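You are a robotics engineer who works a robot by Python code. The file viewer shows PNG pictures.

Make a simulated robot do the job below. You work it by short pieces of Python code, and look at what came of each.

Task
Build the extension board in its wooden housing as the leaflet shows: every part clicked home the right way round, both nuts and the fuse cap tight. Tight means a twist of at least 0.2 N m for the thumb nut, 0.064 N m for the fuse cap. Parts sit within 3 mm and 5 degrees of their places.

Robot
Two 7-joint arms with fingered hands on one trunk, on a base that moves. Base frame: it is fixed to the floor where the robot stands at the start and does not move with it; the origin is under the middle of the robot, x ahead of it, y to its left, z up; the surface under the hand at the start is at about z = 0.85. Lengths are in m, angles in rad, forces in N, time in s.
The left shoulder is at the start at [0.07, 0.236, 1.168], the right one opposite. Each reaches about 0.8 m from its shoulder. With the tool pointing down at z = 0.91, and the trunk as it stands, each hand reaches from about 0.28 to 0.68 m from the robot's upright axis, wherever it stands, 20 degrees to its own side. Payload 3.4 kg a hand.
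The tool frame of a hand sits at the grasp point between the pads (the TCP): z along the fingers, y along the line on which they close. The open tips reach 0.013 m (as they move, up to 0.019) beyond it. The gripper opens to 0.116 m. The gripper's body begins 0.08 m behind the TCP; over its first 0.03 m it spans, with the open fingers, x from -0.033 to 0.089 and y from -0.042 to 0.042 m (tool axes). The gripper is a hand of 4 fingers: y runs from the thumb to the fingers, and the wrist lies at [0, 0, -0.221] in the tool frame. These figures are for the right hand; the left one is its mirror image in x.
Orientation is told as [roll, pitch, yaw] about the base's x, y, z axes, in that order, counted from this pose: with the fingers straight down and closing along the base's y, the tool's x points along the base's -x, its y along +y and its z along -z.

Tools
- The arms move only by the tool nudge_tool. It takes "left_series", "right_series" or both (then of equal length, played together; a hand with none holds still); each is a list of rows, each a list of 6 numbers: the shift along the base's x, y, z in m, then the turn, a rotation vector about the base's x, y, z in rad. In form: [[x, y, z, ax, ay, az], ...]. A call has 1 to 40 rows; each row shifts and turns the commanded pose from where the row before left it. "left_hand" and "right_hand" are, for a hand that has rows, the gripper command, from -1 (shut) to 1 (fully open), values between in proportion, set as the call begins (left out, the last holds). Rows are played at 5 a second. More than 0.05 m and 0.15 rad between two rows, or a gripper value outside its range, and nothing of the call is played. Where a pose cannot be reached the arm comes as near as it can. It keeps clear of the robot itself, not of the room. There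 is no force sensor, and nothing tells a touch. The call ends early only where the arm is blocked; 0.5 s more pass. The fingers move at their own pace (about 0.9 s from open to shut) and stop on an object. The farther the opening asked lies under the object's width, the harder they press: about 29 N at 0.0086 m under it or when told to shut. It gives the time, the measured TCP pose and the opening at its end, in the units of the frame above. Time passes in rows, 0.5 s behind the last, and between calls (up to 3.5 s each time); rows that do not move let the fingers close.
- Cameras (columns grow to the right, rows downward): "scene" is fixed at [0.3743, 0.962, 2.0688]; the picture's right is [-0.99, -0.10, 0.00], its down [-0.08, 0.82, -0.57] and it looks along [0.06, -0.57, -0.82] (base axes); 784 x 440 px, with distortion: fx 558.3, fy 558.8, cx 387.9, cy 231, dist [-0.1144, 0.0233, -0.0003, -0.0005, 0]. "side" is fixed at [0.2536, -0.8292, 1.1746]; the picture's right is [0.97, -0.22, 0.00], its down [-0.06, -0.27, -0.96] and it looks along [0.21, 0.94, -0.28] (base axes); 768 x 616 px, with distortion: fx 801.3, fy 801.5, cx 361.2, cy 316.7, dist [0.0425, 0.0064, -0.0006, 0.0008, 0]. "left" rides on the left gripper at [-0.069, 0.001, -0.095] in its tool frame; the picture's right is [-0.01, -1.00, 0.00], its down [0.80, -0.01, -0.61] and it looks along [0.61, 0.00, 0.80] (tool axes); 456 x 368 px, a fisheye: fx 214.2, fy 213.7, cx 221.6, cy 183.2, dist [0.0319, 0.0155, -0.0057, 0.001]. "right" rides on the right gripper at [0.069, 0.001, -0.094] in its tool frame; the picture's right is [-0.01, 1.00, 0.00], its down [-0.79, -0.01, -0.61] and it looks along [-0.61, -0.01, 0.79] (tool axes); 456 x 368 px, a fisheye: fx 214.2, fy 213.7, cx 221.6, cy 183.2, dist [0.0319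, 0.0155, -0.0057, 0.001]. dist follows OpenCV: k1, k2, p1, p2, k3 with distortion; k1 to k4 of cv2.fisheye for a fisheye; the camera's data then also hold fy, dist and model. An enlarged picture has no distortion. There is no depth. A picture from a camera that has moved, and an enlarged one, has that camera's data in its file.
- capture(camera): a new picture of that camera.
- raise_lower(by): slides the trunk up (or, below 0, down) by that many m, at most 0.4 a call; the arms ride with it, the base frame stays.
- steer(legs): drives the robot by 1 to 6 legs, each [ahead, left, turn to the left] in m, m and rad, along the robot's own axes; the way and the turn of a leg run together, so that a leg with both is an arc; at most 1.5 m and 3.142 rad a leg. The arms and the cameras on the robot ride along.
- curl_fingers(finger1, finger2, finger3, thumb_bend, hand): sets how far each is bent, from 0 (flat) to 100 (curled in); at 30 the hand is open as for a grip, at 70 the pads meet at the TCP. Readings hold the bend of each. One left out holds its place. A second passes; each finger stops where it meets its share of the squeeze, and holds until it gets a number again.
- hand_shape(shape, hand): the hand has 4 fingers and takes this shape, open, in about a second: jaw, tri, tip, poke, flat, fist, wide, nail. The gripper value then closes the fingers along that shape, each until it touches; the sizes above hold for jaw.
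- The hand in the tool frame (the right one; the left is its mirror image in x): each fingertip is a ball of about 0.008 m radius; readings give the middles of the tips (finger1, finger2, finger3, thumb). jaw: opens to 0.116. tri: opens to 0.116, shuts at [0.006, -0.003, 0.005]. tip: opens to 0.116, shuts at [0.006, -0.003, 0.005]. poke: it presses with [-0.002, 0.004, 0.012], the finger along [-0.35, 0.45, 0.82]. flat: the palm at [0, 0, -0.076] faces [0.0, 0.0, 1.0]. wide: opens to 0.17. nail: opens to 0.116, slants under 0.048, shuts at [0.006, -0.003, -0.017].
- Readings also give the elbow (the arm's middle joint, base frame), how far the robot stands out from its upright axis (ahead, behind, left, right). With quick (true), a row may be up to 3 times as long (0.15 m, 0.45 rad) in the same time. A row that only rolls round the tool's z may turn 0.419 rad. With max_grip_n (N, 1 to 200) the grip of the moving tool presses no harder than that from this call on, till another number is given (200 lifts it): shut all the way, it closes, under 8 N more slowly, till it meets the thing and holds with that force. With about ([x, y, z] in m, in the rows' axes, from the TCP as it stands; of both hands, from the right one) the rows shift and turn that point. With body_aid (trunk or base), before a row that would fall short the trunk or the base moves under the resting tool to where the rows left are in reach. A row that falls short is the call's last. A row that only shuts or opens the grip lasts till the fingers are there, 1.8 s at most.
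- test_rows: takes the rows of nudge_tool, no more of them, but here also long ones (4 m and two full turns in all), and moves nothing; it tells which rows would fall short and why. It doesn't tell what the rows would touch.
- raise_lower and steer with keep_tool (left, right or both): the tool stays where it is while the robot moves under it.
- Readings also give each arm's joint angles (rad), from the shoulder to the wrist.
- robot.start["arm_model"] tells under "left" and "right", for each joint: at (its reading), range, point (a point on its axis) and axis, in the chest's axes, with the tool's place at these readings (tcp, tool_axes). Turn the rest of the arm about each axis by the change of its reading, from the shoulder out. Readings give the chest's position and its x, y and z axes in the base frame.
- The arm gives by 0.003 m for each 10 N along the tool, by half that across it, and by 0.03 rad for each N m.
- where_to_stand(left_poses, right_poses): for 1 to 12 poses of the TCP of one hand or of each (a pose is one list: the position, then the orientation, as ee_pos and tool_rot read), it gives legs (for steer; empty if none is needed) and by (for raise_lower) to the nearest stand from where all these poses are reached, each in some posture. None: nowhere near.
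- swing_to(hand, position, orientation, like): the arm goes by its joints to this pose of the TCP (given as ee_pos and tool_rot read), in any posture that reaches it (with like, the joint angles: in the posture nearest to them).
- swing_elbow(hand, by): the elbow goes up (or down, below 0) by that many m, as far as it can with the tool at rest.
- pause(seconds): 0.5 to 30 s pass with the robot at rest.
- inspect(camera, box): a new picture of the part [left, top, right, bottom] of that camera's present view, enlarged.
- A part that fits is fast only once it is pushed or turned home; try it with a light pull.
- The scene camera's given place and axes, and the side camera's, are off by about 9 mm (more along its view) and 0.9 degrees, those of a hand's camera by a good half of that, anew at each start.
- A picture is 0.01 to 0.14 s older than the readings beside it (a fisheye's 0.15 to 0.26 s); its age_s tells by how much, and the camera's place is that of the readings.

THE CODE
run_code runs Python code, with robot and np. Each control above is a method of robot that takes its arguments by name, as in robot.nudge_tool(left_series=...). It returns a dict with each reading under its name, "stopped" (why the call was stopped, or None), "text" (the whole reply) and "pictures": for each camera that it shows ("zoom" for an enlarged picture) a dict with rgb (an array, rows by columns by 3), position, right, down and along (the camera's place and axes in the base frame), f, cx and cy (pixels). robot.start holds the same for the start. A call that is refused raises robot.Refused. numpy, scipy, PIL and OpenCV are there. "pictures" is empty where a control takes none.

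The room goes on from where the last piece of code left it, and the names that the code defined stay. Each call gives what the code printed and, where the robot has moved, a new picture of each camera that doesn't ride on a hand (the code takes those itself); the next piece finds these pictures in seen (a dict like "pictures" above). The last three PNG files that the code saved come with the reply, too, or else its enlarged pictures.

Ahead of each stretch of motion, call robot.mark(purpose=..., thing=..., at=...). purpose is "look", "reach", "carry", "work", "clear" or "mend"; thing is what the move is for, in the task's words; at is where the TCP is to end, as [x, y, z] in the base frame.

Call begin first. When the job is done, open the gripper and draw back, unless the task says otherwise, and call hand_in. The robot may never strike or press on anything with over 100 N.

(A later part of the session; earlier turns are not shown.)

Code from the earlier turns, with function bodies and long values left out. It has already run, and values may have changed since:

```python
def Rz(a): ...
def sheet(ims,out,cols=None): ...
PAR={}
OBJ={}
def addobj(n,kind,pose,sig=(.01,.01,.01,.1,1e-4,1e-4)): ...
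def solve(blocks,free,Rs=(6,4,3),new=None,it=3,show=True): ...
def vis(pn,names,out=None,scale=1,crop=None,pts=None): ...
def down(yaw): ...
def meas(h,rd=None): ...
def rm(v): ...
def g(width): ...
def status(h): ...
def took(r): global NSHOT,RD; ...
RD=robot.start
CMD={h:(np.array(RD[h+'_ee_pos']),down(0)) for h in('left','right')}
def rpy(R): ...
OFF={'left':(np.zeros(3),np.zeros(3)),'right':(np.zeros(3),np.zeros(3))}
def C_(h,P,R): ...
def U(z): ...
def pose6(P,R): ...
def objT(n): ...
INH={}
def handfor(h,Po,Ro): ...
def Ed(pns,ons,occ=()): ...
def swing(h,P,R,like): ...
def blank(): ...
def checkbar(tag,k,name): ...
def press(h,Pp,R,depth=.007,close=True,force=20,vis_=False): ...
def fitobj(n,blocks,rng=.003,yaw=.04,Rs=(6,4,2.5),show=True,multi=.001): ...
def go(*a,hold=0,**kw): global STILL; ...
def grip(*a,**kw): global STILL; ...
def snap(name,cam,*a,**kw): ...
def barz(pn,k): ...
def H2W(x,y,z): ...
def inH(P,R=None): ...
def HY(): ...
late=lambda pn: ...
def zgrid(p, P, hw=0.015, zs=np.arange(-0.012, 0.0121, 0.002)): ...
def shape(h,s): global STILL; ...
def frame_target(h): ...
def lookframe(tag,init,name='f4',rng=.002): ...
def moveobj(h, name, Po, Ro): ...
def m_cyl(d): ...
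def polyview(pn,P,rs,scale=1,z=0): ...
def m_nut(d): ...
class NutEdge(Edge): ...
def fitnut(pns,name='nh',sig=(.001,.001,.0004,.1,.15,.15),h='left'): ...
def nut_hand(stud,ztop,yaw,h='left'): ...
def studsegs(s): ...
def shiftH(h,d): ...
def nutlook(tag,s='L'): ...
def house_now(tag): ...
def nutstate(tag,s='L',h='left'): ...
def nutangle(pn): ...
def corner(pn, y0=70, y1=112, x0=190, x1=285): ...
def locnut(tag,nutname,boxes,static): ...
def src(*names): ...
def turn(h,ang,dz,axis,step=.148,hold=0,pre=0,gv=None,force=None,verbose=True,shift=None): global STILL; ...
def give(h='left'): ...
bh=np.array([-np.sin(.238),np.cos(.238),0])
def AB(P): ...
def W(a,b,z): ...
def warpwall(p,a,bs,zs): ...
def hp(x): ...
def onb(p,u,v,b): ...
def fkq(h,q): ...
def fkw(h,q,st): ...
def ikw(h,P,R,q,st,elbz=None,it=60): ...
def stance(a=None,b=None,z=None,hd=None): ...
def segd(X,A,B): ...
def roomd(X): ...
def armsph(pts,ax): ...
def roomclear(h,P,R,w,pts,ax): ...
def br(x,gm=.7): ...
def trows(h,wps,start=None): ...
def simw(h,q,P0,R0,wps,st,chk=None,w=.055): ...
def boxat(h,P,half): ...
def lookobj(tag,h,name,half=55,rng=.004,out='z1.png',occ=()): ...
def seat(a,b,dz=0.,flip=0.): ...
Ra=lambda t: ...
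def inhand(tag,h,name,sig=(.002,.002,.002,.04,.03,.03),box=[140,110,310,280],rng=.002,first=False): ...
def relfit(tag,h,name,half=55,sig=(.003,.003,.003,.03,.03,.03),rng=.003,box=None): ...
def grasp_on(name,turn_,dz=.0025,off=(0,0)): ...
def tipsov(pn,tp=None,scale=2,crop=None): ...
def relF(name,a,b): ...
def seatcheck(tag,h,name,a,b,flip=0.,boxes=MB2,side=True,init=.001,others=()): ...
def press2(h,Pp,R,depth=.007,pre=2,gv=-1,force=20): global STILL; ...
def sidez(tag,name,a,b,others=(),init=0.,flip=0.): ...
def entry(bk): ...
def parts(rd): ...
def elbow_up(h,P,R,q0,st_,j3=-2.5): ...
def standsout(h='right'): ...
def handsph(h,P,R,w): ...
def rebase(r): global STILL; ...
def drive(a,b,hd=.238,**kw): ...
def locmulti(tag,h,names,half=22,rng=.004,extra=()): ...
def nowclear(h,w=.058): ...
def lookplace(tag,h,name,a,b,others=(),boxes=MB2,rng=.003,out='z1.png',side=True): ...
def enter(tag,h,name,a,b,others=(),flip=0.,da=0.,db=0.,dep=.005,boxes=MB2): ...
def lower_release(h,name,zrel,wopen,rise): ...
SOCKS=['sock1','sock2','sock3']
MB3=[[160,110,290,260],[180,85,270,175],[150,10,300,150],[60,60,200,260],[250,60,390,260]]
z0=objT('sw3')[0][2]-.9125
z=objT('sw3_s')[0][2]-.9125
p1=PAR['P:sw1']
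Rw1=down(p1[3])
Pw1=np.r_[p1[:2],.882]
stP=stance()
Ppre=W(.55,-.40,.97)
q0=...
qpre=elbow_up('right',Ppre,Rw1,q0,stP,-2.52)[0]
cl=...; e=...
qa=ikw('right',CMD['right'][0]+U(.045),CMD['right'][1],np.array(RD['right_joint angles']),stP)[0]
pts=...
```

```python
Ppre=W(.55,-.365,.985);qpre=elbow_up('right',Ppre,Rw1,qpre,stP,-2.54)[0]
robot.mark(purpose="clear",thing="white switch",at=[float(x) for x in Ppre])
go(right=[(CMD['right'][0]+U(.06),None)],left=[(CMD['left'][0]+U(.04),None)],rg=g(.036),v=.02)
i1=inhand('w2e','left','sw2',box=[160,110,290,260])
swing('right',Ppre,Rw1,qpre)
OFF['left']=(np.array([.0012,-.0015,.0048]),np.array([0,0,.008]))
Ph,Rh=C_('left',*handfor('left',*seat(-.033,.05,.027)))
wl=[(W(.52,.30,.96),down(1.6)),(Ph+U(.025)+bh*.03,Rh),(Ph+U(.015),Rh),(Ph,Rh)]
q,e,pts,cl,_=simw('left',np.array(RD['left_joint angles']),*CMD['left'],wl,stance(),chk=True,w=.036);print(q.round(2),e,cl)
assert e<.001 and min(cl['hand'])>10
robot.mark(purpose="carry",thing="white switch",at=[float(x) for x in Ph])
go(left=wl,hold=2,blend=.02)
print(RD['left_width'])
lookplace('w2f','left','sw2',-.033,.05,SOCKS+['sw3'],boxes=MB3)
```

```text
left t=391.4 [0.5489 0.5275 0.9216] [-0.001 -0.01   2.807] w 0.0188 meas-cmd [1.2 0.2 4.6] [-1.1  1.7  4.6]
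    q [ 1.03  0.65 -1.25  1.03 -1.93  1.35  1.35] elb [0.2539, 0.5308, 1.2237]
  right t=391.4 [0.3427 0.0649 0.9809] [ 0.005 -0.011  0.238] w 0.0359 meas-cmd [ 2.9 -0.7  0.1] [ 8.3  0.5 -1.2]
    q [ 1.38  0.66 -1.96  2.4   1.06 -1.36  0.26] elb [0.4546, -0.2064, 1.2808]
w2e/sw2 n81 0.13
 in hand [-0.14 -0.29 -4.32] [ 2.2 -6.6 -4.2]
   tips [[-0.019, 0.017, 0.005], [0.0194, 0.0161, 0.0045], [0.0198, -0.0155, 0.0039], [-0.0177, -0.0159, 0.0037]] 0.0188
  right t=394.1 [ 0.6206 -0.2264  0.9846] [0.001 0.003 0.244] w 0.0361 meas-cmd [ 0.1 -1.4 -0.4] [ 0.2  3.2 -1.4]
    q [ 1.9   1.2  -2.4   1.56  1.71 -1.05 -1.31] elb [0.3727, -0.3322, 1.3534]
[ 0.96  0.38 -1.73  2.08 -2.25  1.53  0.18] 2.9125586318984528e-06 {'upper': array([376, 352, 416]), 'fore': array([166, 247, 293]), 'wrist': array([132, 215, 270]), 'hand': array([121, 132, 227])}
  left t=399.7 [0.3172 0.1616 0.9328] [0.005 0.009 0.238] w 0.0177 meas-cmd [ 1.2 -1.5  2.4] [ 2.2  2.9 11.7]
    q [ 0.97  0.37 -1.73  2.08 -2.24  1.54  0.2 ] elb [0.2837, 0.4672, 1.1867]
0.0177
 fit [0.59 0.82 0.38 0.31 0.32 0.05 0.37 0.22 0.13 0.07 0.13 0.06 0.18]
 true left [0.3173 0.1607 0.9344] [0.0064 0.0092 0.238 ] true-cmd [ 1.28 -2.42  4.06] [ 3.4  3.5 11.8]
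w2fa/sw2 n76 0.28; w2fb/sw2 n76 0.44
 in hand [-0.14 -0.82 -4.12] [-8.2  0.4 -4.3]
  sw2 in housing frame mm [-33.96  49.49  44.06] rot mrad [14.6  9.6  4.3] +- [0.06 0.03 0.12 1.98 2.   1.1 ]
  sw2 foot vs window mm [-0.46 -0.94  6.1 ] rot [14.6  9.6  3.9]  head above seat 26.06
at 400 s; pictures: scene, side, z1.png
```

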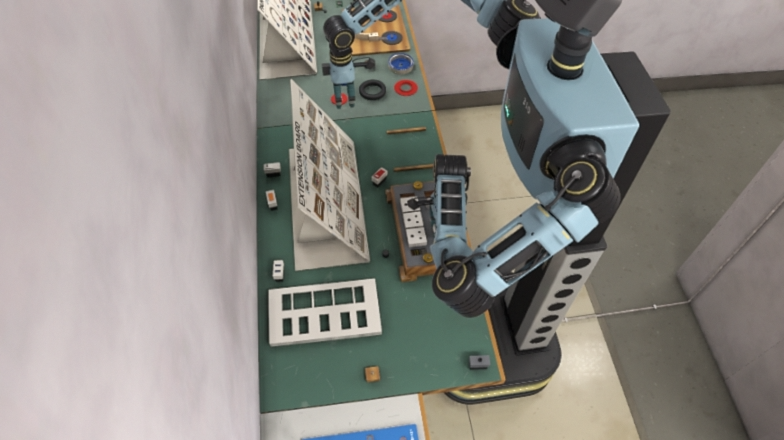

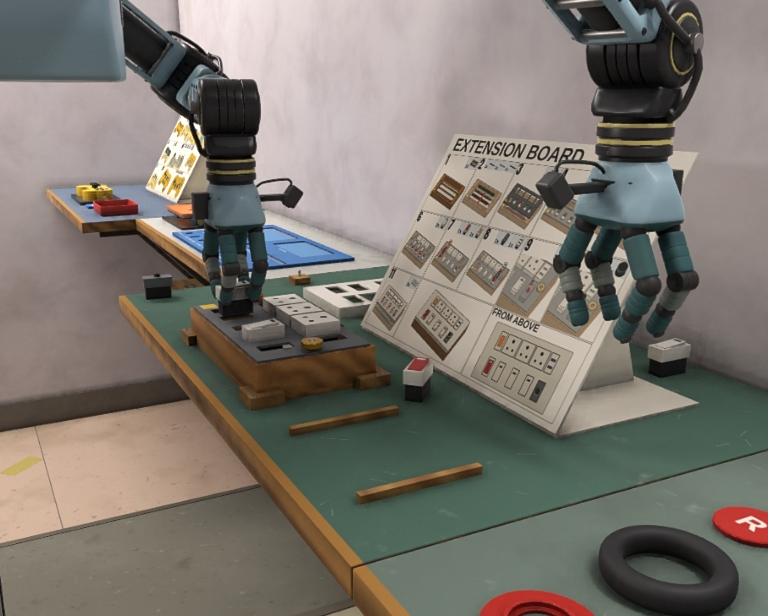

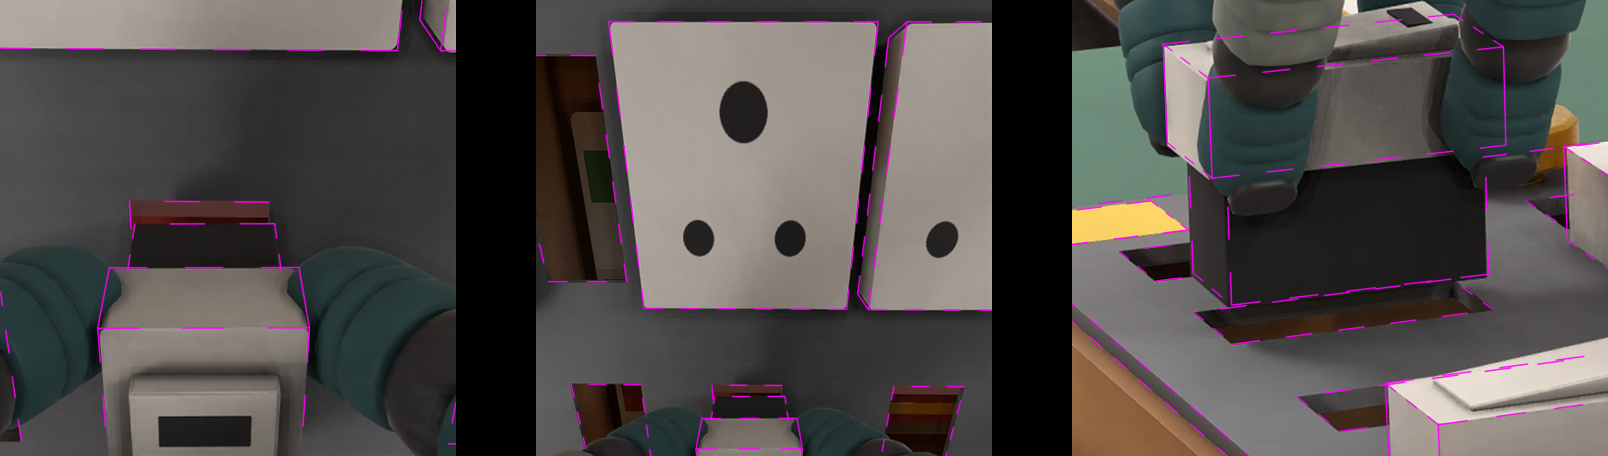

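```python
def sidecheck(tag,name,a,b,others=()):
    # frame and part both fitted in one side picture: gives the a-offset and height
    snap(tag,'side',seat(a,b)[0]-U(.002),36);keep=PAR['P:f5'].copy()
    addobj('f5s','frame',keep.copy(),(.0005,.0001,.0001,1e-4,1e-4,1e-4));bf=Ed([tag],'f5s',[name]+list(others));solve(bf,['P:f5s'],Rs=(3,2),show=False)
    addobj(name+'_s',OBJ[name],PAR['P:'+name].copy(),(.0007,.0002,.001,.002,.003,.003));bo=Ed([tag],name+'_s',list(others));solve(bo,['P:'+name+'_s'],Rs=(5,3,2),show=False)
    Po,Ro=objT(name+'_s');x=Rz(keep[3]).T@(Po+Ro@np.array([0,0,-.035])-PAR['P:f5s'][:3])-[a,b,0];print('  side cam foot',np.round(x*1000,2),'frame shift',np.round((PAR['P:f5s']-keep)[:3]*1000,2));return x
go(left=[moveobj('left','sw2',*seat(-.033,.05,.022))],v=.008,hold=2)
lookplace('w2g','left','sw2',-.033,.05,SOCKS+['sw3'],boxes=MB3);sidecheck('w2gS','sw2',-.033,.05,SOCKS+['sw3'])
```

```text
left t=400.4 [0.3173 0.1647 0.9286] [-0.008 -0.005  0.23 ] w 0.0177 meas-cmd [1.4 0.2 2.3] [ 4.5 -0.8  7.6]
    q [ 0.97  0.39 -1.74  2.09 -2.26  1.52  0.19] elb [0.2798, 0.4681, 1.1853]
 fit [0.67 0.73 0.43 0.32 0.33 0.07 0.5  0.29 0.16 0.05 0.16 0.04 0.2 ]
 true left [0.3171 0.1635 0.9312] [-0.003   0.0031  0.2291] true-cmd [ 1.12 -1.04  4.92] [7.6 8.2 6.7]
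w2ga/sw2 n79 0.25; w2gb/sw2 n76 0.32
 in hand [-0.12 -0.83 -4.08] [-12.2   2.2  -1.9]
  sw2 in housing frame mm [-33.63  52.23  40.76] rot mrad [ 9.2  5.2 -7.1] +- [0.06 0.03 0.12 1.95 1.82 1.1 ]
  sw2 foot vs window mm [0.03 1.61 2.8 ] rot [ 9.2  5.2 -7.5]  head above seat 22.77
  side cam foot [-0.72  1.71  2.33] frame shift [ 0. -0. -0.]
at 400 s; pictures: scene, side, z1.png
```

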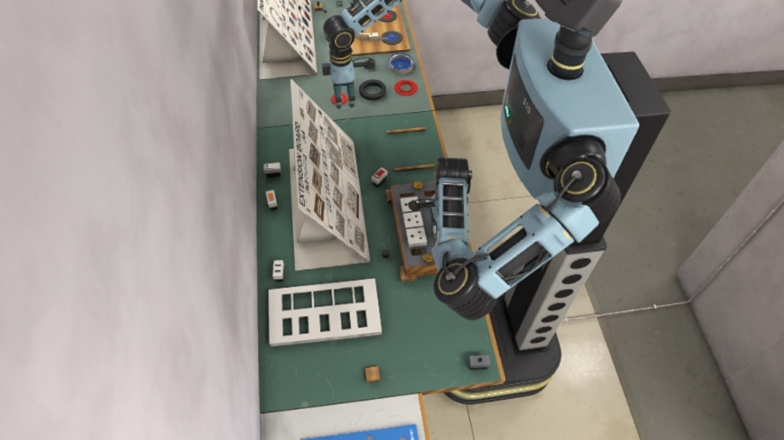

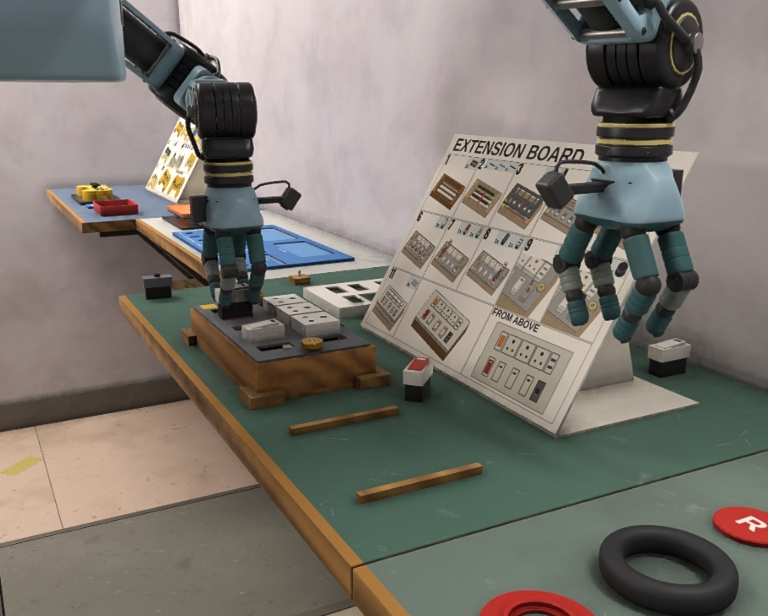

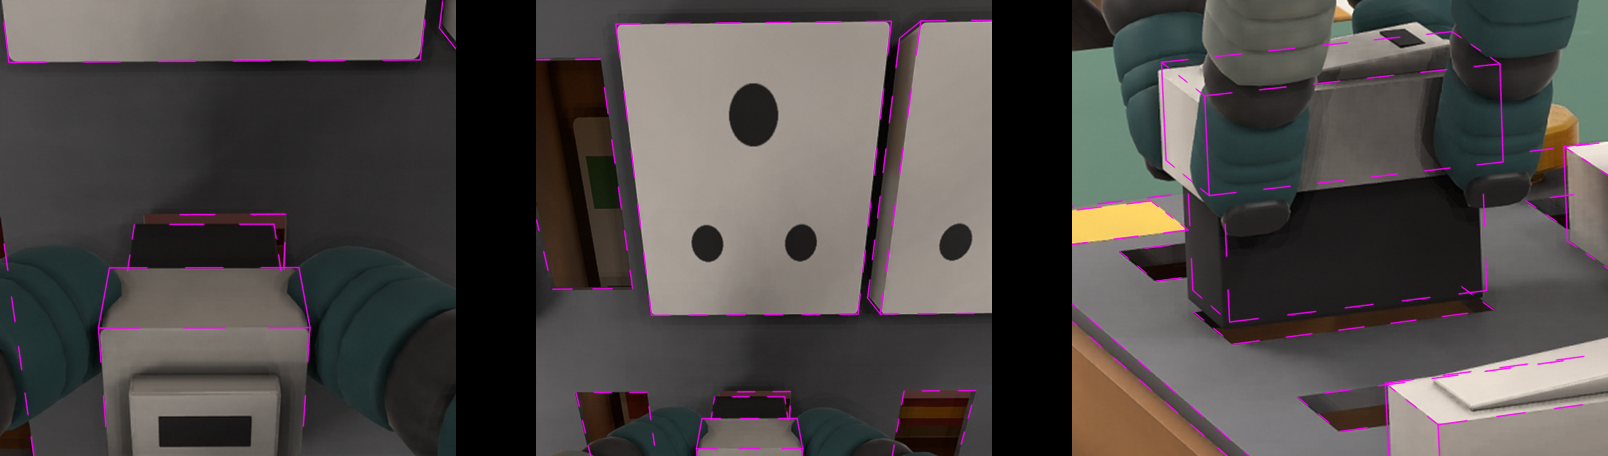

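```python
Pa,Ra2=moveobj('left','sw2',*seat(-.033+.0004,.05+.0002,.0222))
go(left=[(Pa,Ra2)],v=.002,hold=3)
lookplace('w2h','left','sw2',-.033,.05,SOCKS+['sw3'],boxes=MB3);sidecheck('w2hS','sw2',-.033,.05,SOCKS+['sw3'])
```

```text
left t=401.3 [0.3188 0.1639 0.9291] [-0.019 -0.011  0.241] w 0.0177 meas-cmd [2.4 0.5 3.4] [ 2.9 -1.9 11.1]
    q [ 0.97  0.39 -1.74  2.1  -2.27  1.51  0.2 ] elb [0.2774, 0.4665, 1.1808]
 fit [0.47 0.48 0.23 0.27 0.05 0.34 0.16 0.02 0.03 0.11 0.04 0.31]
 true left [0.3174 0.1627 0.9297] [-0.0173 -0.0094  0.24  ] true-cmd [ 0.94 -0.65  4.03] [ 4.2  0.1 10.1]
w2ha/sw2 n78 0.20; w2hb/sw2 n79 0.35
 in hand [-0.11 -0.84 -4.05] [-14.5   2.5  -0.9]
  sw2 in housing frame mm [-33.54  51.52  39.26] rot mrad [-2.8 -6.9  2.9] +- [0.06 0.03 0.12 1.86 1.93 1.11]
  sw2 foot vs window mm [0.54 0.48 1.3 ] rot [-2.8 -6.9  2.4]  head above seat 21.27
  side cam foot [0.42 0.52 1.03] frame shift [ 0.01 -0.01 -0.01]
at 401 s; pictures: scene, side, z1.png
```

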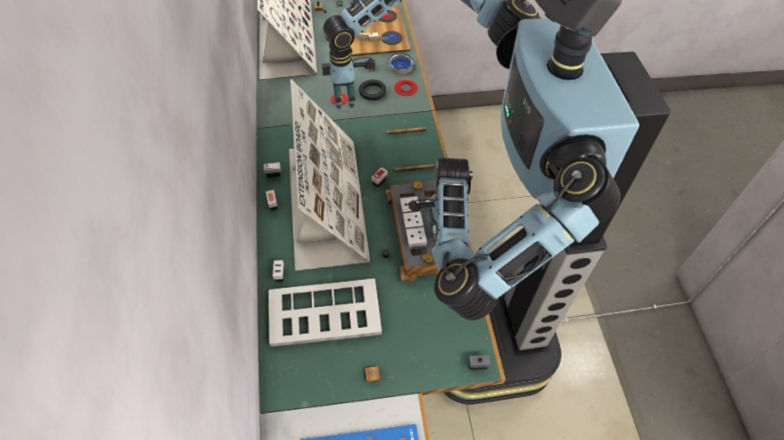

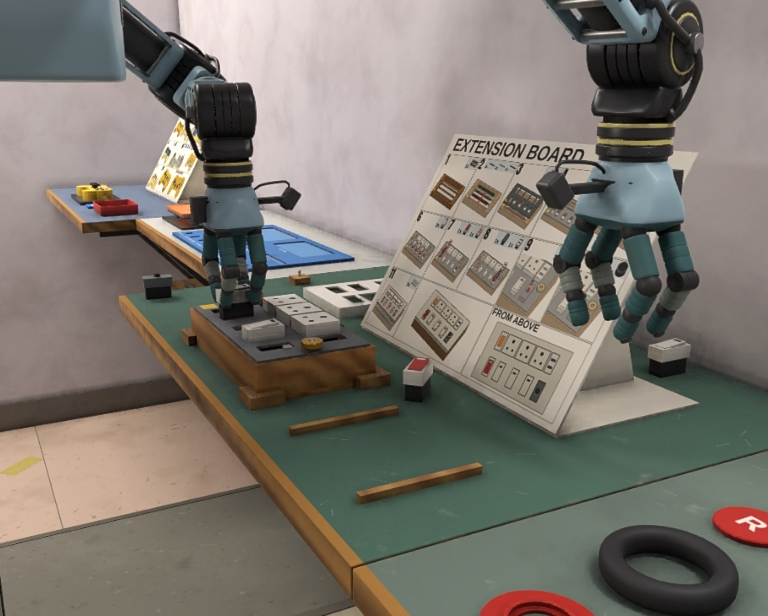

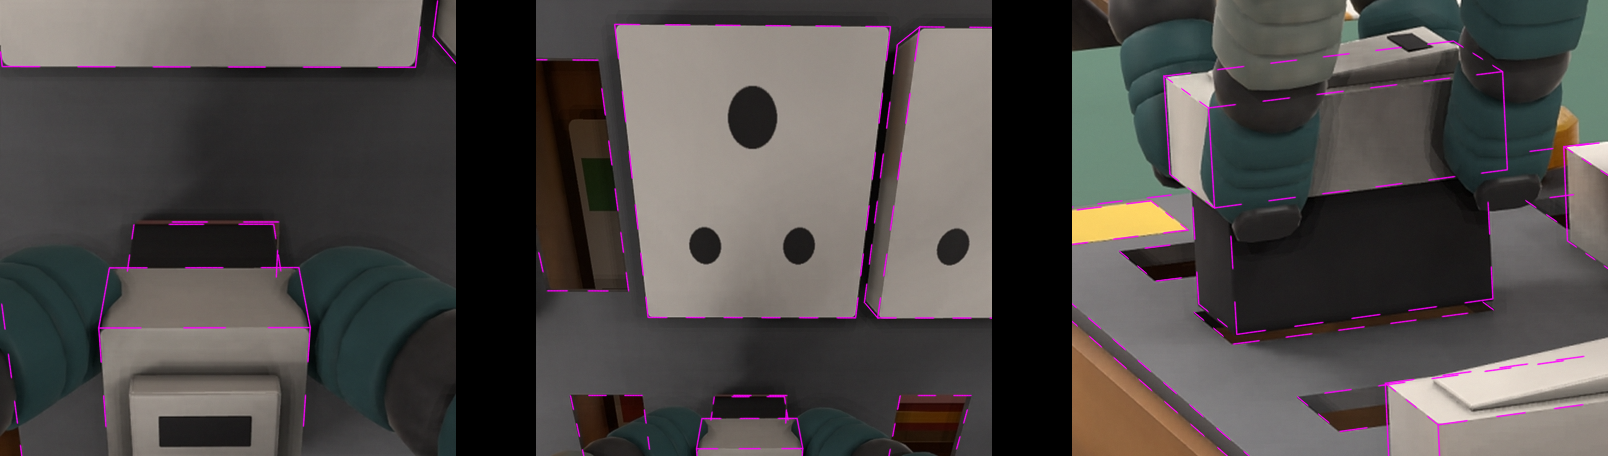

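```python
def enter2(tag,h,name,a,b,d,others=(),dep=.005,boxes=None,gain=.9):
    Pa=CMD[h][0]-Rz(PAR['P:f5'][3])@np.array([d[0],d[1],0])*gain
    go(**{h:[(Pa,None),(Pa-U(dep),None)]},v=.002,hold=2,blend=.0003)
    d,e=lookplace(tag,h,name,a,b,others,boxes=boxes or MB3);return d[2]<-.002 and np.abs(e).max()<.04
ok=enter2('w2i','left','sw2',-.033,.05,[.0005,.0005],SOCKS+['sw3']);print(ok)
def finish(tag,h,name,a,b,yawp,others=(),zrel=.0058,wopen=.030,rise=.024,da=0.,db=0.,thing='part',zc=.016,flip=0.):
    z0=objT(name)[0][2]-.9125
    go(**{h:[(CMD[h][0]-U(z0-zrel),None)]},v=.004)
    robot.mark(purpose="work",thing=thing,at=[float(x) for x in seat(a,b,zc)[0]])
    grip(h,g(wopen));INH[h]=None
    go(**{h:[(CMD[h][0]+U(rise),None)]},v=.012)
    sidez(tag+'1',name,a,b,others=others,init=.0013,flip=flip);vis(tag+'1',[name+'_s','f5'],'z1.png')
    z=objT(name+'_s')[0][2]-.9125
    if .0005<z<.0022:
        press2(h,seat(a+da,b+db,zc)[0],down(PAR['P:f5'][3]+yawp),depth=.0075,pre=3)
        sidez(tag+'2',name,a,b,others=others,flip=flip);vis(tag+'2',[name+'_s','f5'],'z2.png')
        addobj(name,OBJ[name],pose6(*seat(a,b,0,flip)),(.0003,.0003,.0002,.005,.001,.001))
if ok: finish('w2j','left','sw2',-.033,.05,0.,others=['sw3'],da=.002,thing='white switch')
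```

```text
left t=403.1 [0.319  0.1632 0.9241] [-0.019 -0.011  0.241] w 0.0176 meas-cmd [2.9 0.3 3.4] [ 2.9 -1.9 11.1]
    q [ 0.96  0.39 -1.75  2.08 -2.28  1.5   0.2 ] elb [0.2763, 0.4655, 1.1804]
 fit [0.52 0.48 0.16 0.29 0.11 0.38 0.24 0.04 0.05 0.13 0.04 0.2 ]
 true left [0.3172 0.1625 0.9248] [-0.0172 -0.0099  0.2401] true-cmd [ 1.11 -0.39  4.14] [ 4.5 -0.4 10.2]
w2ia/sw2 n82 0.19; w2ib/sw2 n83 0.29
 in hand [-0.1  -0.67 -3.88] [-7.  15.2  2.2]
  sw2 in housing frame mm [-33.77  51.46  34.2 ] rot mrad [-10.2   5.3  -0.3] +- [0.06 0.03 0.11 1.82 1.9  1.33]
  sw2 foot vs window mm [-0.12  0.15 -3.76] rot [-10.2   5.3  -0.7]  head above seat 16.20
True
  left t=404.4 [0.3183 0.1627 0.9134] [-0.019 -0.011  0.241] w 0.0177 meas-cmd [ 2.2 -0.2  3.1] [ 2.9 -1.9 11.1]
    q [ 0.95  0.39 -1.77  2.06 -2.3   1.48  0.19] elb [0.2789, 0.4664, 1.1785]
  left t=405.4 [0.3183 0.1629 0.9134] [-0.019 -0.011  0.241] w 0.0299 meas-cmd [2.2 0.  3.1] [ 2.9 -1.9 11.1]
  left t=406.5 [0.3193 0.1634 0.938 ] [-0.019 -0.012  0.241] w 0.0301 meas-cmd [3.2 0.5 3.7] [ 3.2 -2.8 11.1]
    q [ 0.98  0.39 -1.73  2.12 -2.26  1.53  0.21] elb [0.2766, 0.4705, 1.1827]
  sw2_s foot vs window mm [ -0.24   0.23 -18.71] rot [ 4.7 -0.2 -4.8]  head above seat 1.26
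  left t=408.9 [0.3195 0.1626 0.929 ] [-0.005 -0.01   0.237] w 0.0001 meas-cmd [ 1.2  0.4 12.1] [  1.9 -11.3   8.8]
  TCP over contact mm 0.5, force about 27 N
  sw2_s foot vs window mm [ -0.14   0.01 -20.02] rot [-0.3  3.4 -3. ]  head above seat -0.06
at 409 s; pictures: scene, side, z1.png, z2.png
```

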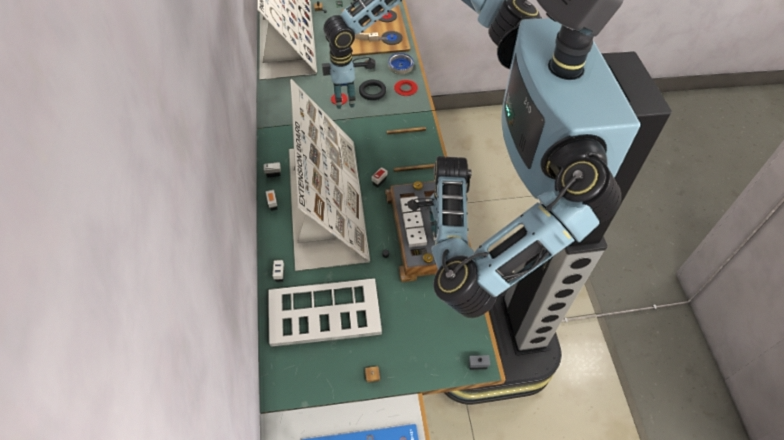

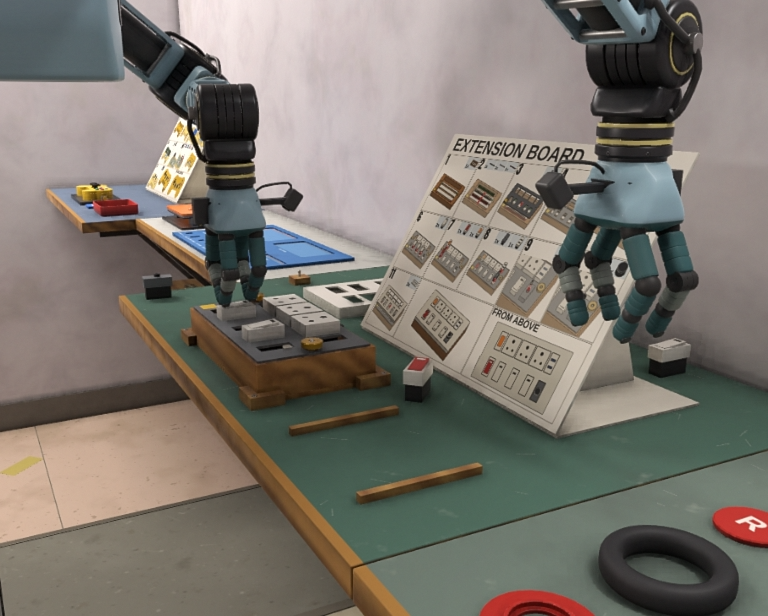

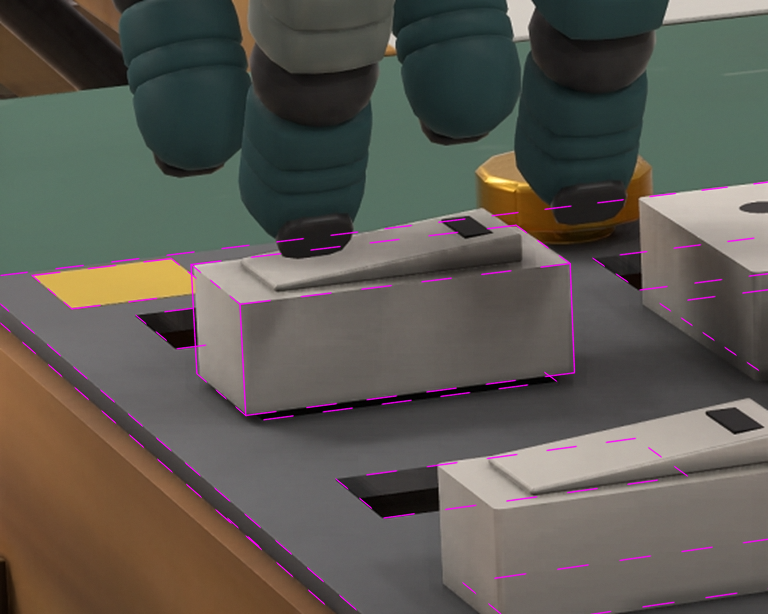

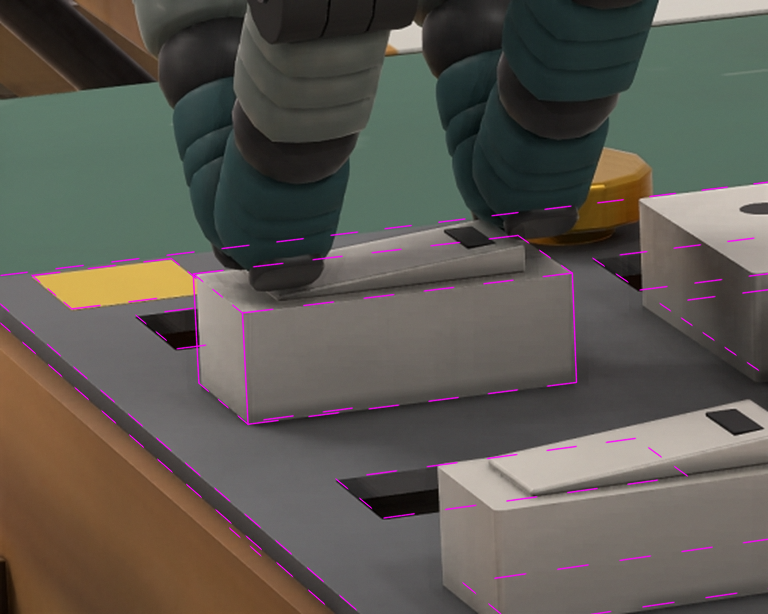

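```python
robot.mark(purpose="clear",thing="white switch",at=[float(x) for x in W(.38,.34,.99)])
go(left=[(CMD['left'][0]+U(.045),CMD['left'][1]),(W(.38,.34,.99),down(1.8))],lg=g(.058),blend=.02)
P,R=meas('right');p,r,pts,ax=fkw('right',np.array(RD['right_joint angles']),stance())
print(AB(P),[roomclear('right',P+W(.186*u,-.037*u,0),R,.036,pts+W(.186*u,-.037*u,0),ax)['hand'] for u in(0,.3,.45,.6,.8,1)])
```

```text
left t=412.3 [0.2924 0.4209 0.9947] [ 0.003 -0.002  1.81 ] w 0.0572 meas-cmd [3.3 0.9 4.7] [ 1.2  3.4 10. ]
    q [ 0.86  1.46 -1.37  2.47 -2.02  1.32  1.06] elb [0.0723, 0.6114, 1.303]
[ 0.549  -0.3654  0.9857] [[244, 36, 118], [188, 6, 95], [160, 12, 92], [132, 14, 97], [95, 37, 105], [58, 59, 121]]
at 412 s; pictures: scene, side
```

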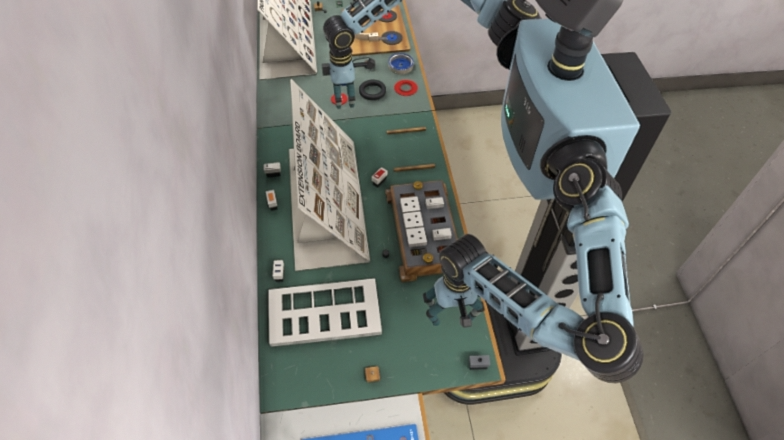

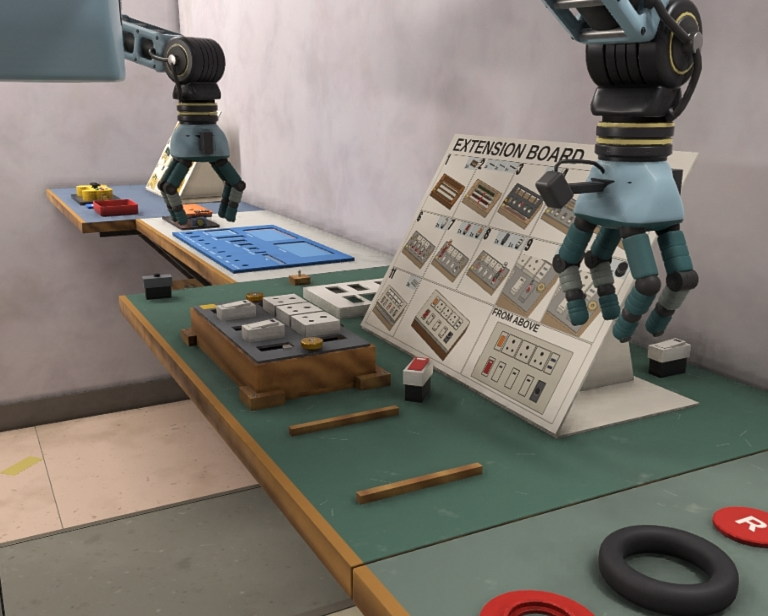

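```python
def drive2(pts_,hd=.238,**kw):
    x,y,t=RD['robot x, y, heading'];cur=np.array([x,y,0]);legs=[]
    for a,b in pts_:
        d=Rz(t).T@(W(a,b,0)-cur);legs.append([float(d[0]),float(d[1]),float(hd-t)]);cur=W(a,b,0);t=hd
    rebase(robot.steer(legs=legs,**kw));print(RD['chest axes'][2])
robot.mark(purpose="reach",thing="white switch behind the leaflet",at=[float(x) for x in Pw1])
OFF['right']=(np.array([0,-.001,0]),np.zeros(3))
drive2([(.135,.03),(.283,.03)])
STILL=True
ns=locmulti('fd_','right',['sw1','lamp'],half=25);nowclear('right',.036)
sheet([vis(n,[n[3:]]) for n in ns],'z1.png',cols=2)
st=stance();q=np.array(RD['right_joint angles']);P0=meas('right')[0]
for P,R in [(W(.768,-.35,.945),Rw1),(W(.773,-.25,.92),Rw1),(Pw1+U(.028),Rw1),(Pw1,Rw1)]:
    q,e,pts,cl,_=simw('right',q,P0,Rw1,[(P,R)],st,chk=True,w=.036);P0=P;print(AB(P),q.round(2),round(e,4),AB(pts[3]).round(3),{k:v.tolist() for k,v in cl.items() if k!='upper'})
```

```text
left t=414.9 [0.4866 0.4199 0.9934] [ 0.004 -0.004  1.81 ] w 0.0573 meas-cmd [ 1.1 -0.4  4.1] [ 4.5 -0.4 10.2]
  right t=414.9 [ 0.8162 -0.2262  0.9845] [0.001 0.005 0.244] w 0.0361 meas-cmd [ 0. -1.  0.] [0. 0. 0.]
base [0.2841 0.0287] 0.242 chest z 1.3366 None
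[0.0034, 0.0007, 1.0]
 fit [0.16 0.28]
 true right [ 0.8148 -0.2276  0.9832] [0.0033 0.0047 0.2428] true-cmd [-1.36 -2.39 -1.26] [ 2.3  0.3 -1.2]
  elbow [ 0.4751 -0.4576  1.3562] model [ 0.4781 -0.4564  1.3543] TCP [ 0.7382 -0.4133  0.9832]
   {'upper': [290, 294, 339], 'fore': [77, 109, 212], 'wrist': [47, 97, 201], 'hand': [54, 70, 132]}
[ 0.768 -0.35   0.945] [ 1.74  0.97 -2.38  1.48  1.76 -0.92 -1.17] 0.0 [ 0.532 -0.423  1.345] {'fore': [44, 57, 157], 'wrist': [15, 56, 148], 'hand': [25, 31, 86]}
[ 0.773 -0.25   0.92 ] [ 1.66  0.73 -2.36  1.51  1.72 -0.86 -0.88] 0.0 [ 0.576 -0.377  1.336] {'fore': [35, 35, 102], 'wrist': [7, 42, 98], 'hand': [20, 21, 20]}
[ 0.7756 -0.2246  0.91  ] [ 1.63  0.66 -2.34  1.48  1.71 -0.85 -0.83] 0.0 [ 0.588 -0.36   1.33 ] {'fore': [31, 32, 94], 'wrist': [5, 42, 94], 'hand': [17, 35, 16]}
[ 0.7756 -0.2246  0.882 ] [ 1.55  0.62 -2.34  1.4   1.71 -0.8  -0.85] 0.0 [ 0.593 -0.351  1.312] {'fore': [30, 15, 77], 'wrist': [5, 40, 81], 'hand': [17, 44, 8]}
at 415 s; pictures: scene, side, z1.png
```

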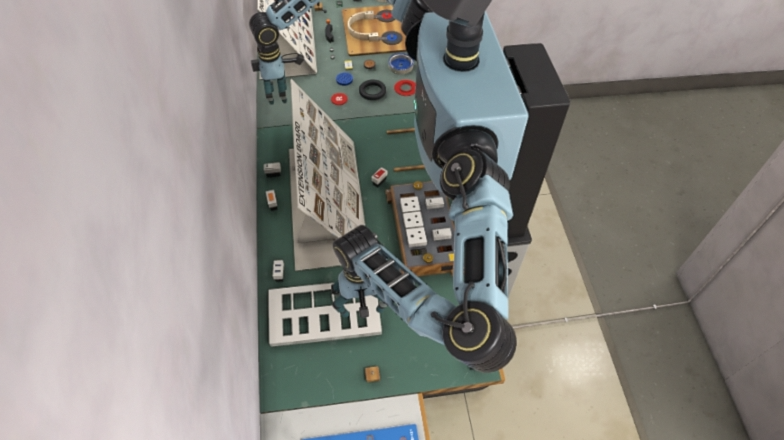

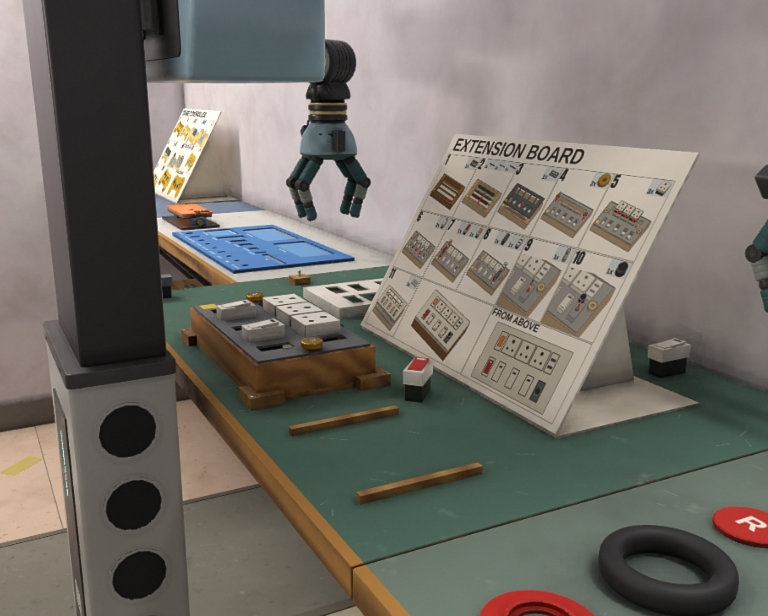

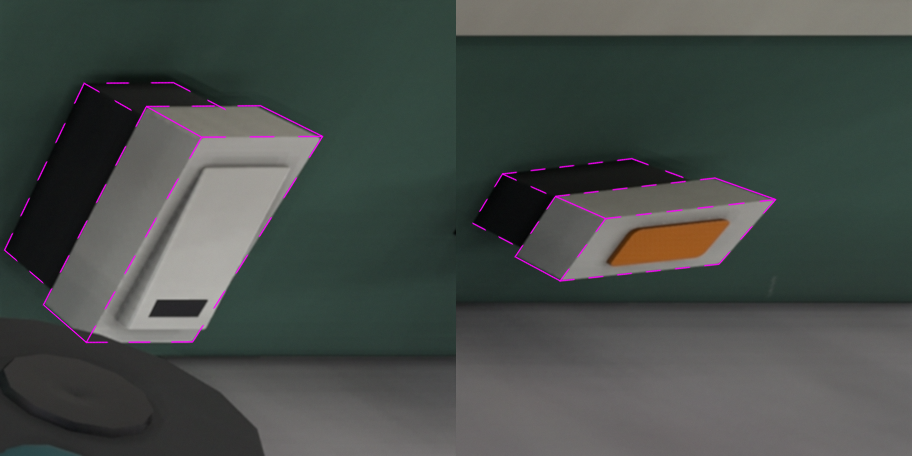

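```python
Rl=rm(bh*-.008)@Rw1
wr=[C_('right',W(.766,-.35,.945),Rl),C_('right',W(.771,-.26,.922),Rl),C_('right',W(.773,-.2246,.909),Rl)]
go(right=wr,hold=3,v=.025,blend=.015)
ns=lookobj('w1a','right','sw1',half=45);nowclear('right',.036);standsout()
```

```text
right t=418.2 [ 0.8038 -0.0331  0.9108] [-0.003 -0.012  0.245] w 0.0361 meas-cmd [-1.7  0.5  0.5] [ 0.4 -4.3 -1.7]
    q [ 1.52  0.74 -2.15  1.51  1.56 -0.95 -0.79] elb [0.6427, -0.2284, 1.3082]
 fit [0.19] [-0.5 -0.2  0.8 -2.  -2.3 -4. ]
 true right [ 0.8034 -0.0355  0.9088] [-0.0064 -0.0109  0.2439] true-cmd [-2.14 -1.91 -1.44] [-3.2 -4.1 -2.8]
 obj in tool [-2.97 -0.47 24.39] yaw diff -0.0015
  elbow [ 0.5707 -0.3735  1.3082] model [ 0.5747 -0.3756  1.3081] TCP [ 0.7724 -0.2239  0.9088]
   {'upper': [193, 172, 240], 'fore': [38, 22, 86], 'wrist': [11, 36, 88], 'hand': [22, 37, 11]}
stands out 0.538 -> a 0.8221 [('rwrist', 7), ('rpalm', 18), ('rfing', 21)] beyond TCP 0.0497
at 418 s; pictures: scene, side, z1.png
```

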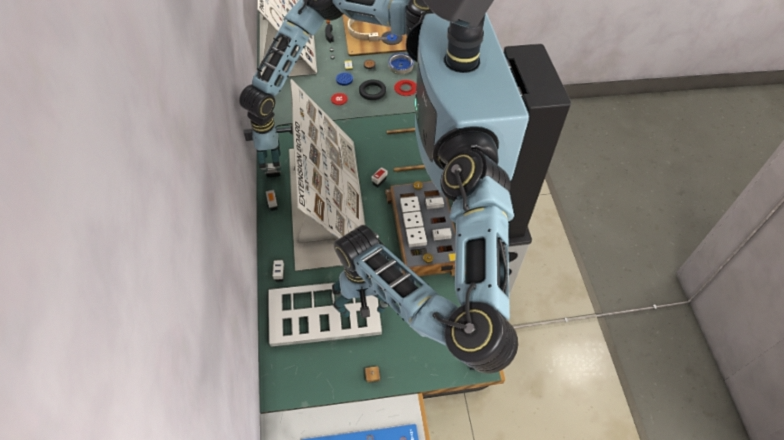

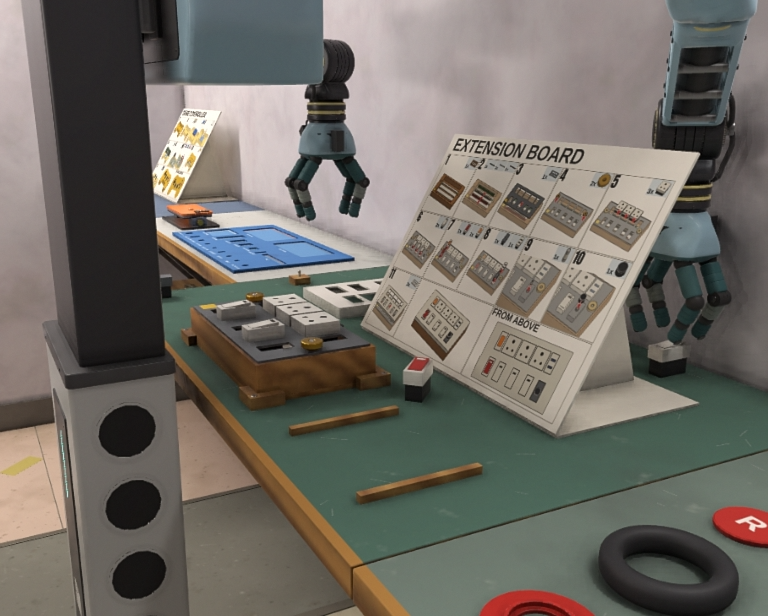

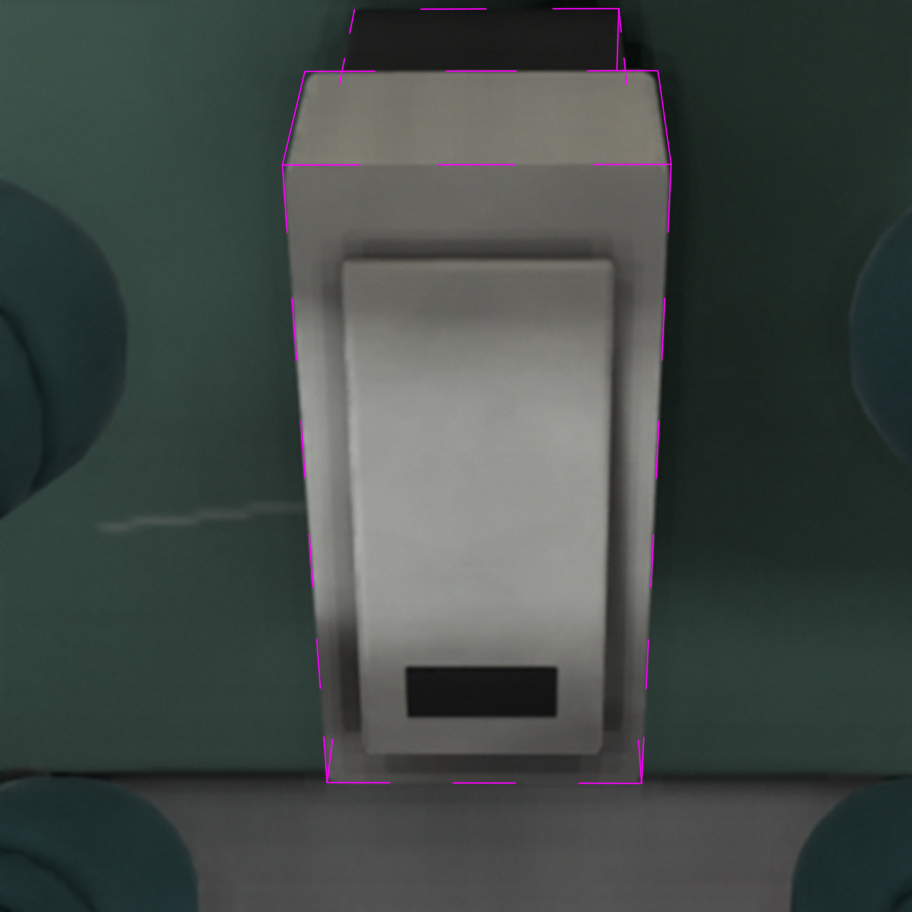

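```python
PgR,RgR=grasp_on('sw1',0,dz=.0025,off=(-.0001,0));RgR=rm(bh*-.009)@RgR
q,e,pts,cl,_=simw('right',np.array(RD['right_joint angles']),*meas('right'),[(PgR,RgR)],stance(),chk=True,w=.036);print(cl)
def elbow(h,by):
    global STILL
    r=robot.swing_elbow(hand=h,by=by);took(r);STILL=False;status(h);print('   q',np.round(r[h+'_joint angles'],2),r.get('stopped'),[ (k,r[k]) for k in r if k not in robot.start and 'allow a turn' not in k])
if cl['fore'][1]<10:
    elbow('right',.03);nowclear('right',.036)
    q,e,pts,cl,_=simw('right',np.array(RD['right_joint angles']),*meas('right'),[(PgR,RgR)],stance(),chk=True,w=.036);print(cl)
assert cl['fore'][1]>=9
go(right=[C_('right',PgR+U(.02),RgR),C_('right',PgR,RgR)],v=.008,hold=3,blend=.003)
i1=relfit('w1b','right','sw1',box=[160,110,290,260],sig=(.002,.002,.0015,.02,.008,.008));nowclear('right',.036);standsout();sheet([i1],'z1.png')
```

```text
{'upper': array([186, 156, 222]), 'fore': array([34,  8, 72]), 'wrist': array([ 7, 36, 79]), 'hand': array([18, 42,  7])}
  right t=419.2 [ 0.8038 -0.0351  0.9106] [-0.003 -0.012  0.245] w 0.0361 meas-cmd [-1.7 -1.5  0.3] [ 0.4 -4.3 -1.7]
   q [ 1.66  0.65 -2.38  1.5   1.71 -0.81 -0.81] None []
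  elbow [ 0.5856 -0.3573  1.3368] model [ 0.5876 -0.3576  1.337 ] TCP [ 0.7724 -0.2239  0.9088]
   {'upper': [180, 185, 253], 'fore': [37, 27, 89], 'wrist': [11, 35, 88], 'hand': [22, 37, 11]}
{'upper': array([173, 166, 232]), 'fore': array([32, 14, 75]), 'wrist': array([ 7, 36, 79]), 'hand': array([18, 42,  7])}
  right t=421.0 [ 0.8072 -0.034   0.8838] [ 0.006 -0.01   0.254] w 0.0361 meas-cmd [-1.5 -0.5  0.4] [ 2.9 -3.6  5.8]
    q [ 1.48  0.68 -2.2   1.41  1.6  -0.87 -0.84] elb [0.6489, -0.2136, 1.2976]
w1b/sw1 n99 0.31
 true right [ 0.8068 -0.0358  0.8816] [ 0.0057 -0.0108  0.2503] true-cmd [-1.97 -2.3  -1.79] [ 2.9 -4.5  2.1]
 obj in tool [ 0.64  0.78 -2.19] [-5.6  7.3 -9.1]
  elbow [ 0.5803 -0.3606  1.2976] model [ 0.5818 -0.3617  1.2993] TCP [ 0.7756 -0.225   0.8816]
   {'upper': [185, 158, 224], 'fore': [35, 8, 72], 'wrist': [8, 37, 77], 'hand': [18, 53, 7]}
stands out 0.543 -> a 0.8271 [('rwrist', 9), ('rpalm', 19), ('rfing', 23)] beyond TCP 0.0517
at 421 s; pictures: scene, side, z1.png
```

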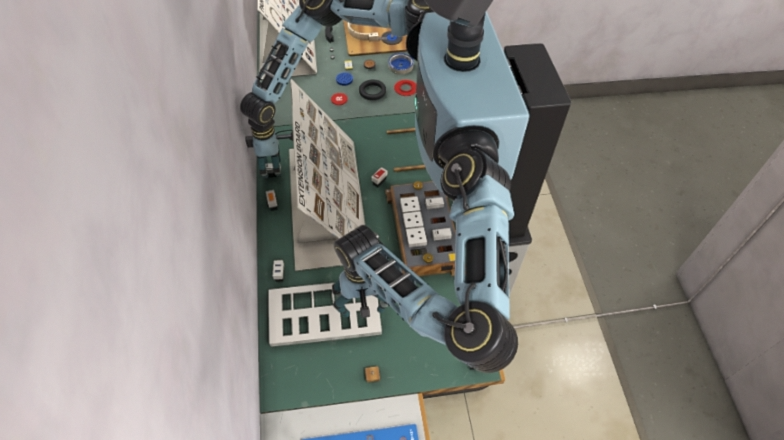

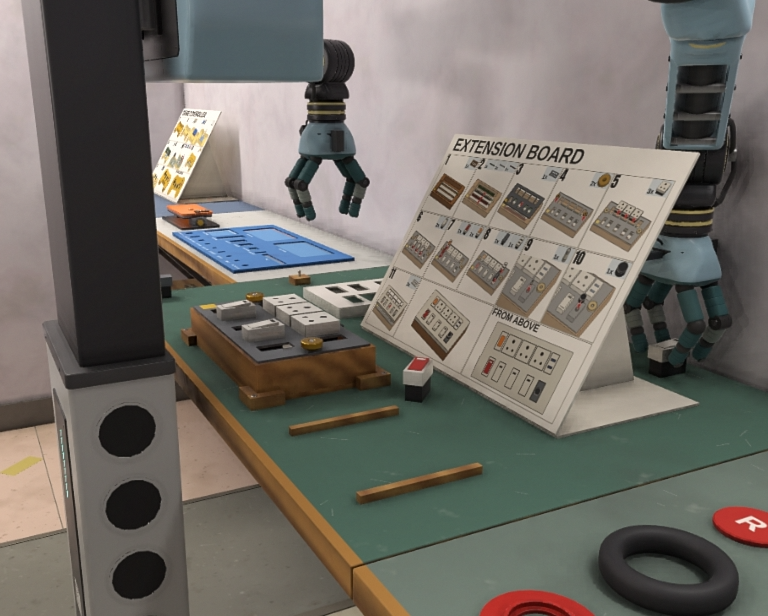

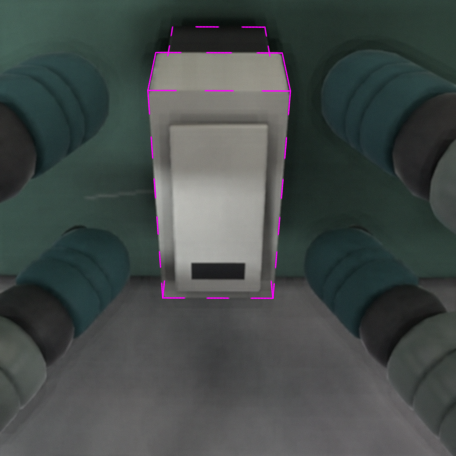

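```python
P0,R0=CMD['right']
go(right=[(P0+R0[:,0]*.0006+R0[:,1]*.0005-U(.0003),None)],rg=-1,force=10,hold=3,v=.002)
i1=inhand('w1c','right','sw1',box=[160,110,290,260],first=True)
assert abs(INH['right'][0][0])<.001
robot.mark(purpose="carry",thing="white switch",at=[float(x) for x in seat(-.033,0,.027)[0]])
go(right=[(CMD['right'][0]+U(.014),None)],v=.008,hold=2)
i2=inhand('w1d','right','sw1',box=[160,110,290,260]);sheet([i1,i2],'z1.png')
assert abs(INH['right'][0][0])<.001 and INH['right'][0][2]<-.002
wr=[C_('right',W(.772,-.235,.92),Rl),C_('right',W(.766,-.35,.945),Rl),C_('right',W(.735,-.405,.975),Rl)]
q,e,pts,cl,_=simw('right',np.array(RD['right_joint angles']),*meas('right'),wr,stance(),chk=True,w=.02);print(q.round(2),e,cl)
go(right=wr,v=.025,blend=.015);nowclear('right',.02);print(RD['right_width'])
```

```text
right t=422.7 [ 0.8064 -0.0338  0.8838] [ 0.006 -0.01   0.254] w 0.0185 meas-cmd [-1.6 -0.7  0.7] [ 2.9 -3.6  5.8]
    q [ 1.46  0.69 -2.17  1.41  1.58 -0.88 -0.84] elb [0.6468, -0.2174, 1.2937]
w1c/sw1 n86 0.30
 in hand [ 0.46  0.79 -2.95] [ 0.4  2.4 -5.8]
   tips [[0.0189, 0.0162, 0.0044], [-0.0189, 0.0172, 0.004], [-0.0193, -0.0158, 0.0035], [0.0195, -0.0159, 0.0035]] 0.0185
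  right t=423.8 [ 0.8064 -0.0351  0.8976] [ 0.006 -0.01   0.254] w 0.0185 meas-cmd [-1.6 -2.   0.5] [ 2.9 -3.6  5.8]
    q [ 1.49  0.71 -2.16  1.45  1.58 -0.91 -0.83] elb [0.65, -0.2247, 1.3038]
w1d/sw1 n84 0.11
 in hand [ 0.48  0.81 -2.86] [ 1.1  8.2 -6.6]
   tips [[0.0189, 0.0162, 0.0044], [-0.0189, 0.0172, 0.004], [-0.0193, -0.0158, 0.0035], [0.0195, -0.0159, 0.0035]] 0.0185
[ 1.71  1.23 -2.18  1.57  1.62 -1.09 -1.26] 1.3120129604081247e-06 {'upper': array([191, 172, 238]), 'fore': array([34, 23, 87]), 'wrist': array([ 7, 39, 89]), 'hand': array([18, 19, 14])}
  right t=426.7 [ 0.8111 -0.2193  0.9766] [-0.001 -0.002  0.249] w 0.0184 meas-cmd [-0.6 -1.3 -0.2] [0.5 1.1 5.7]
    q [ 1.63  1.25 -2.08  1.57  1.59 -1.12 -1.27] elb [0.5605, -0.3366, 1.3331]
  elbow [ 0.4653 -0.4593  1.3331] model [ 0.4669 -0.4606  1.3306] TCP [ 0.735 -0.405  0.975]
   {'upper': [301, 286, 334], 'fore': [82, 96, 198], 'wrist': [51, 84, 188], 'hand': [58, 64, 126]}
0.0184
at 427 s; pictures: scene, side, z1.png
```

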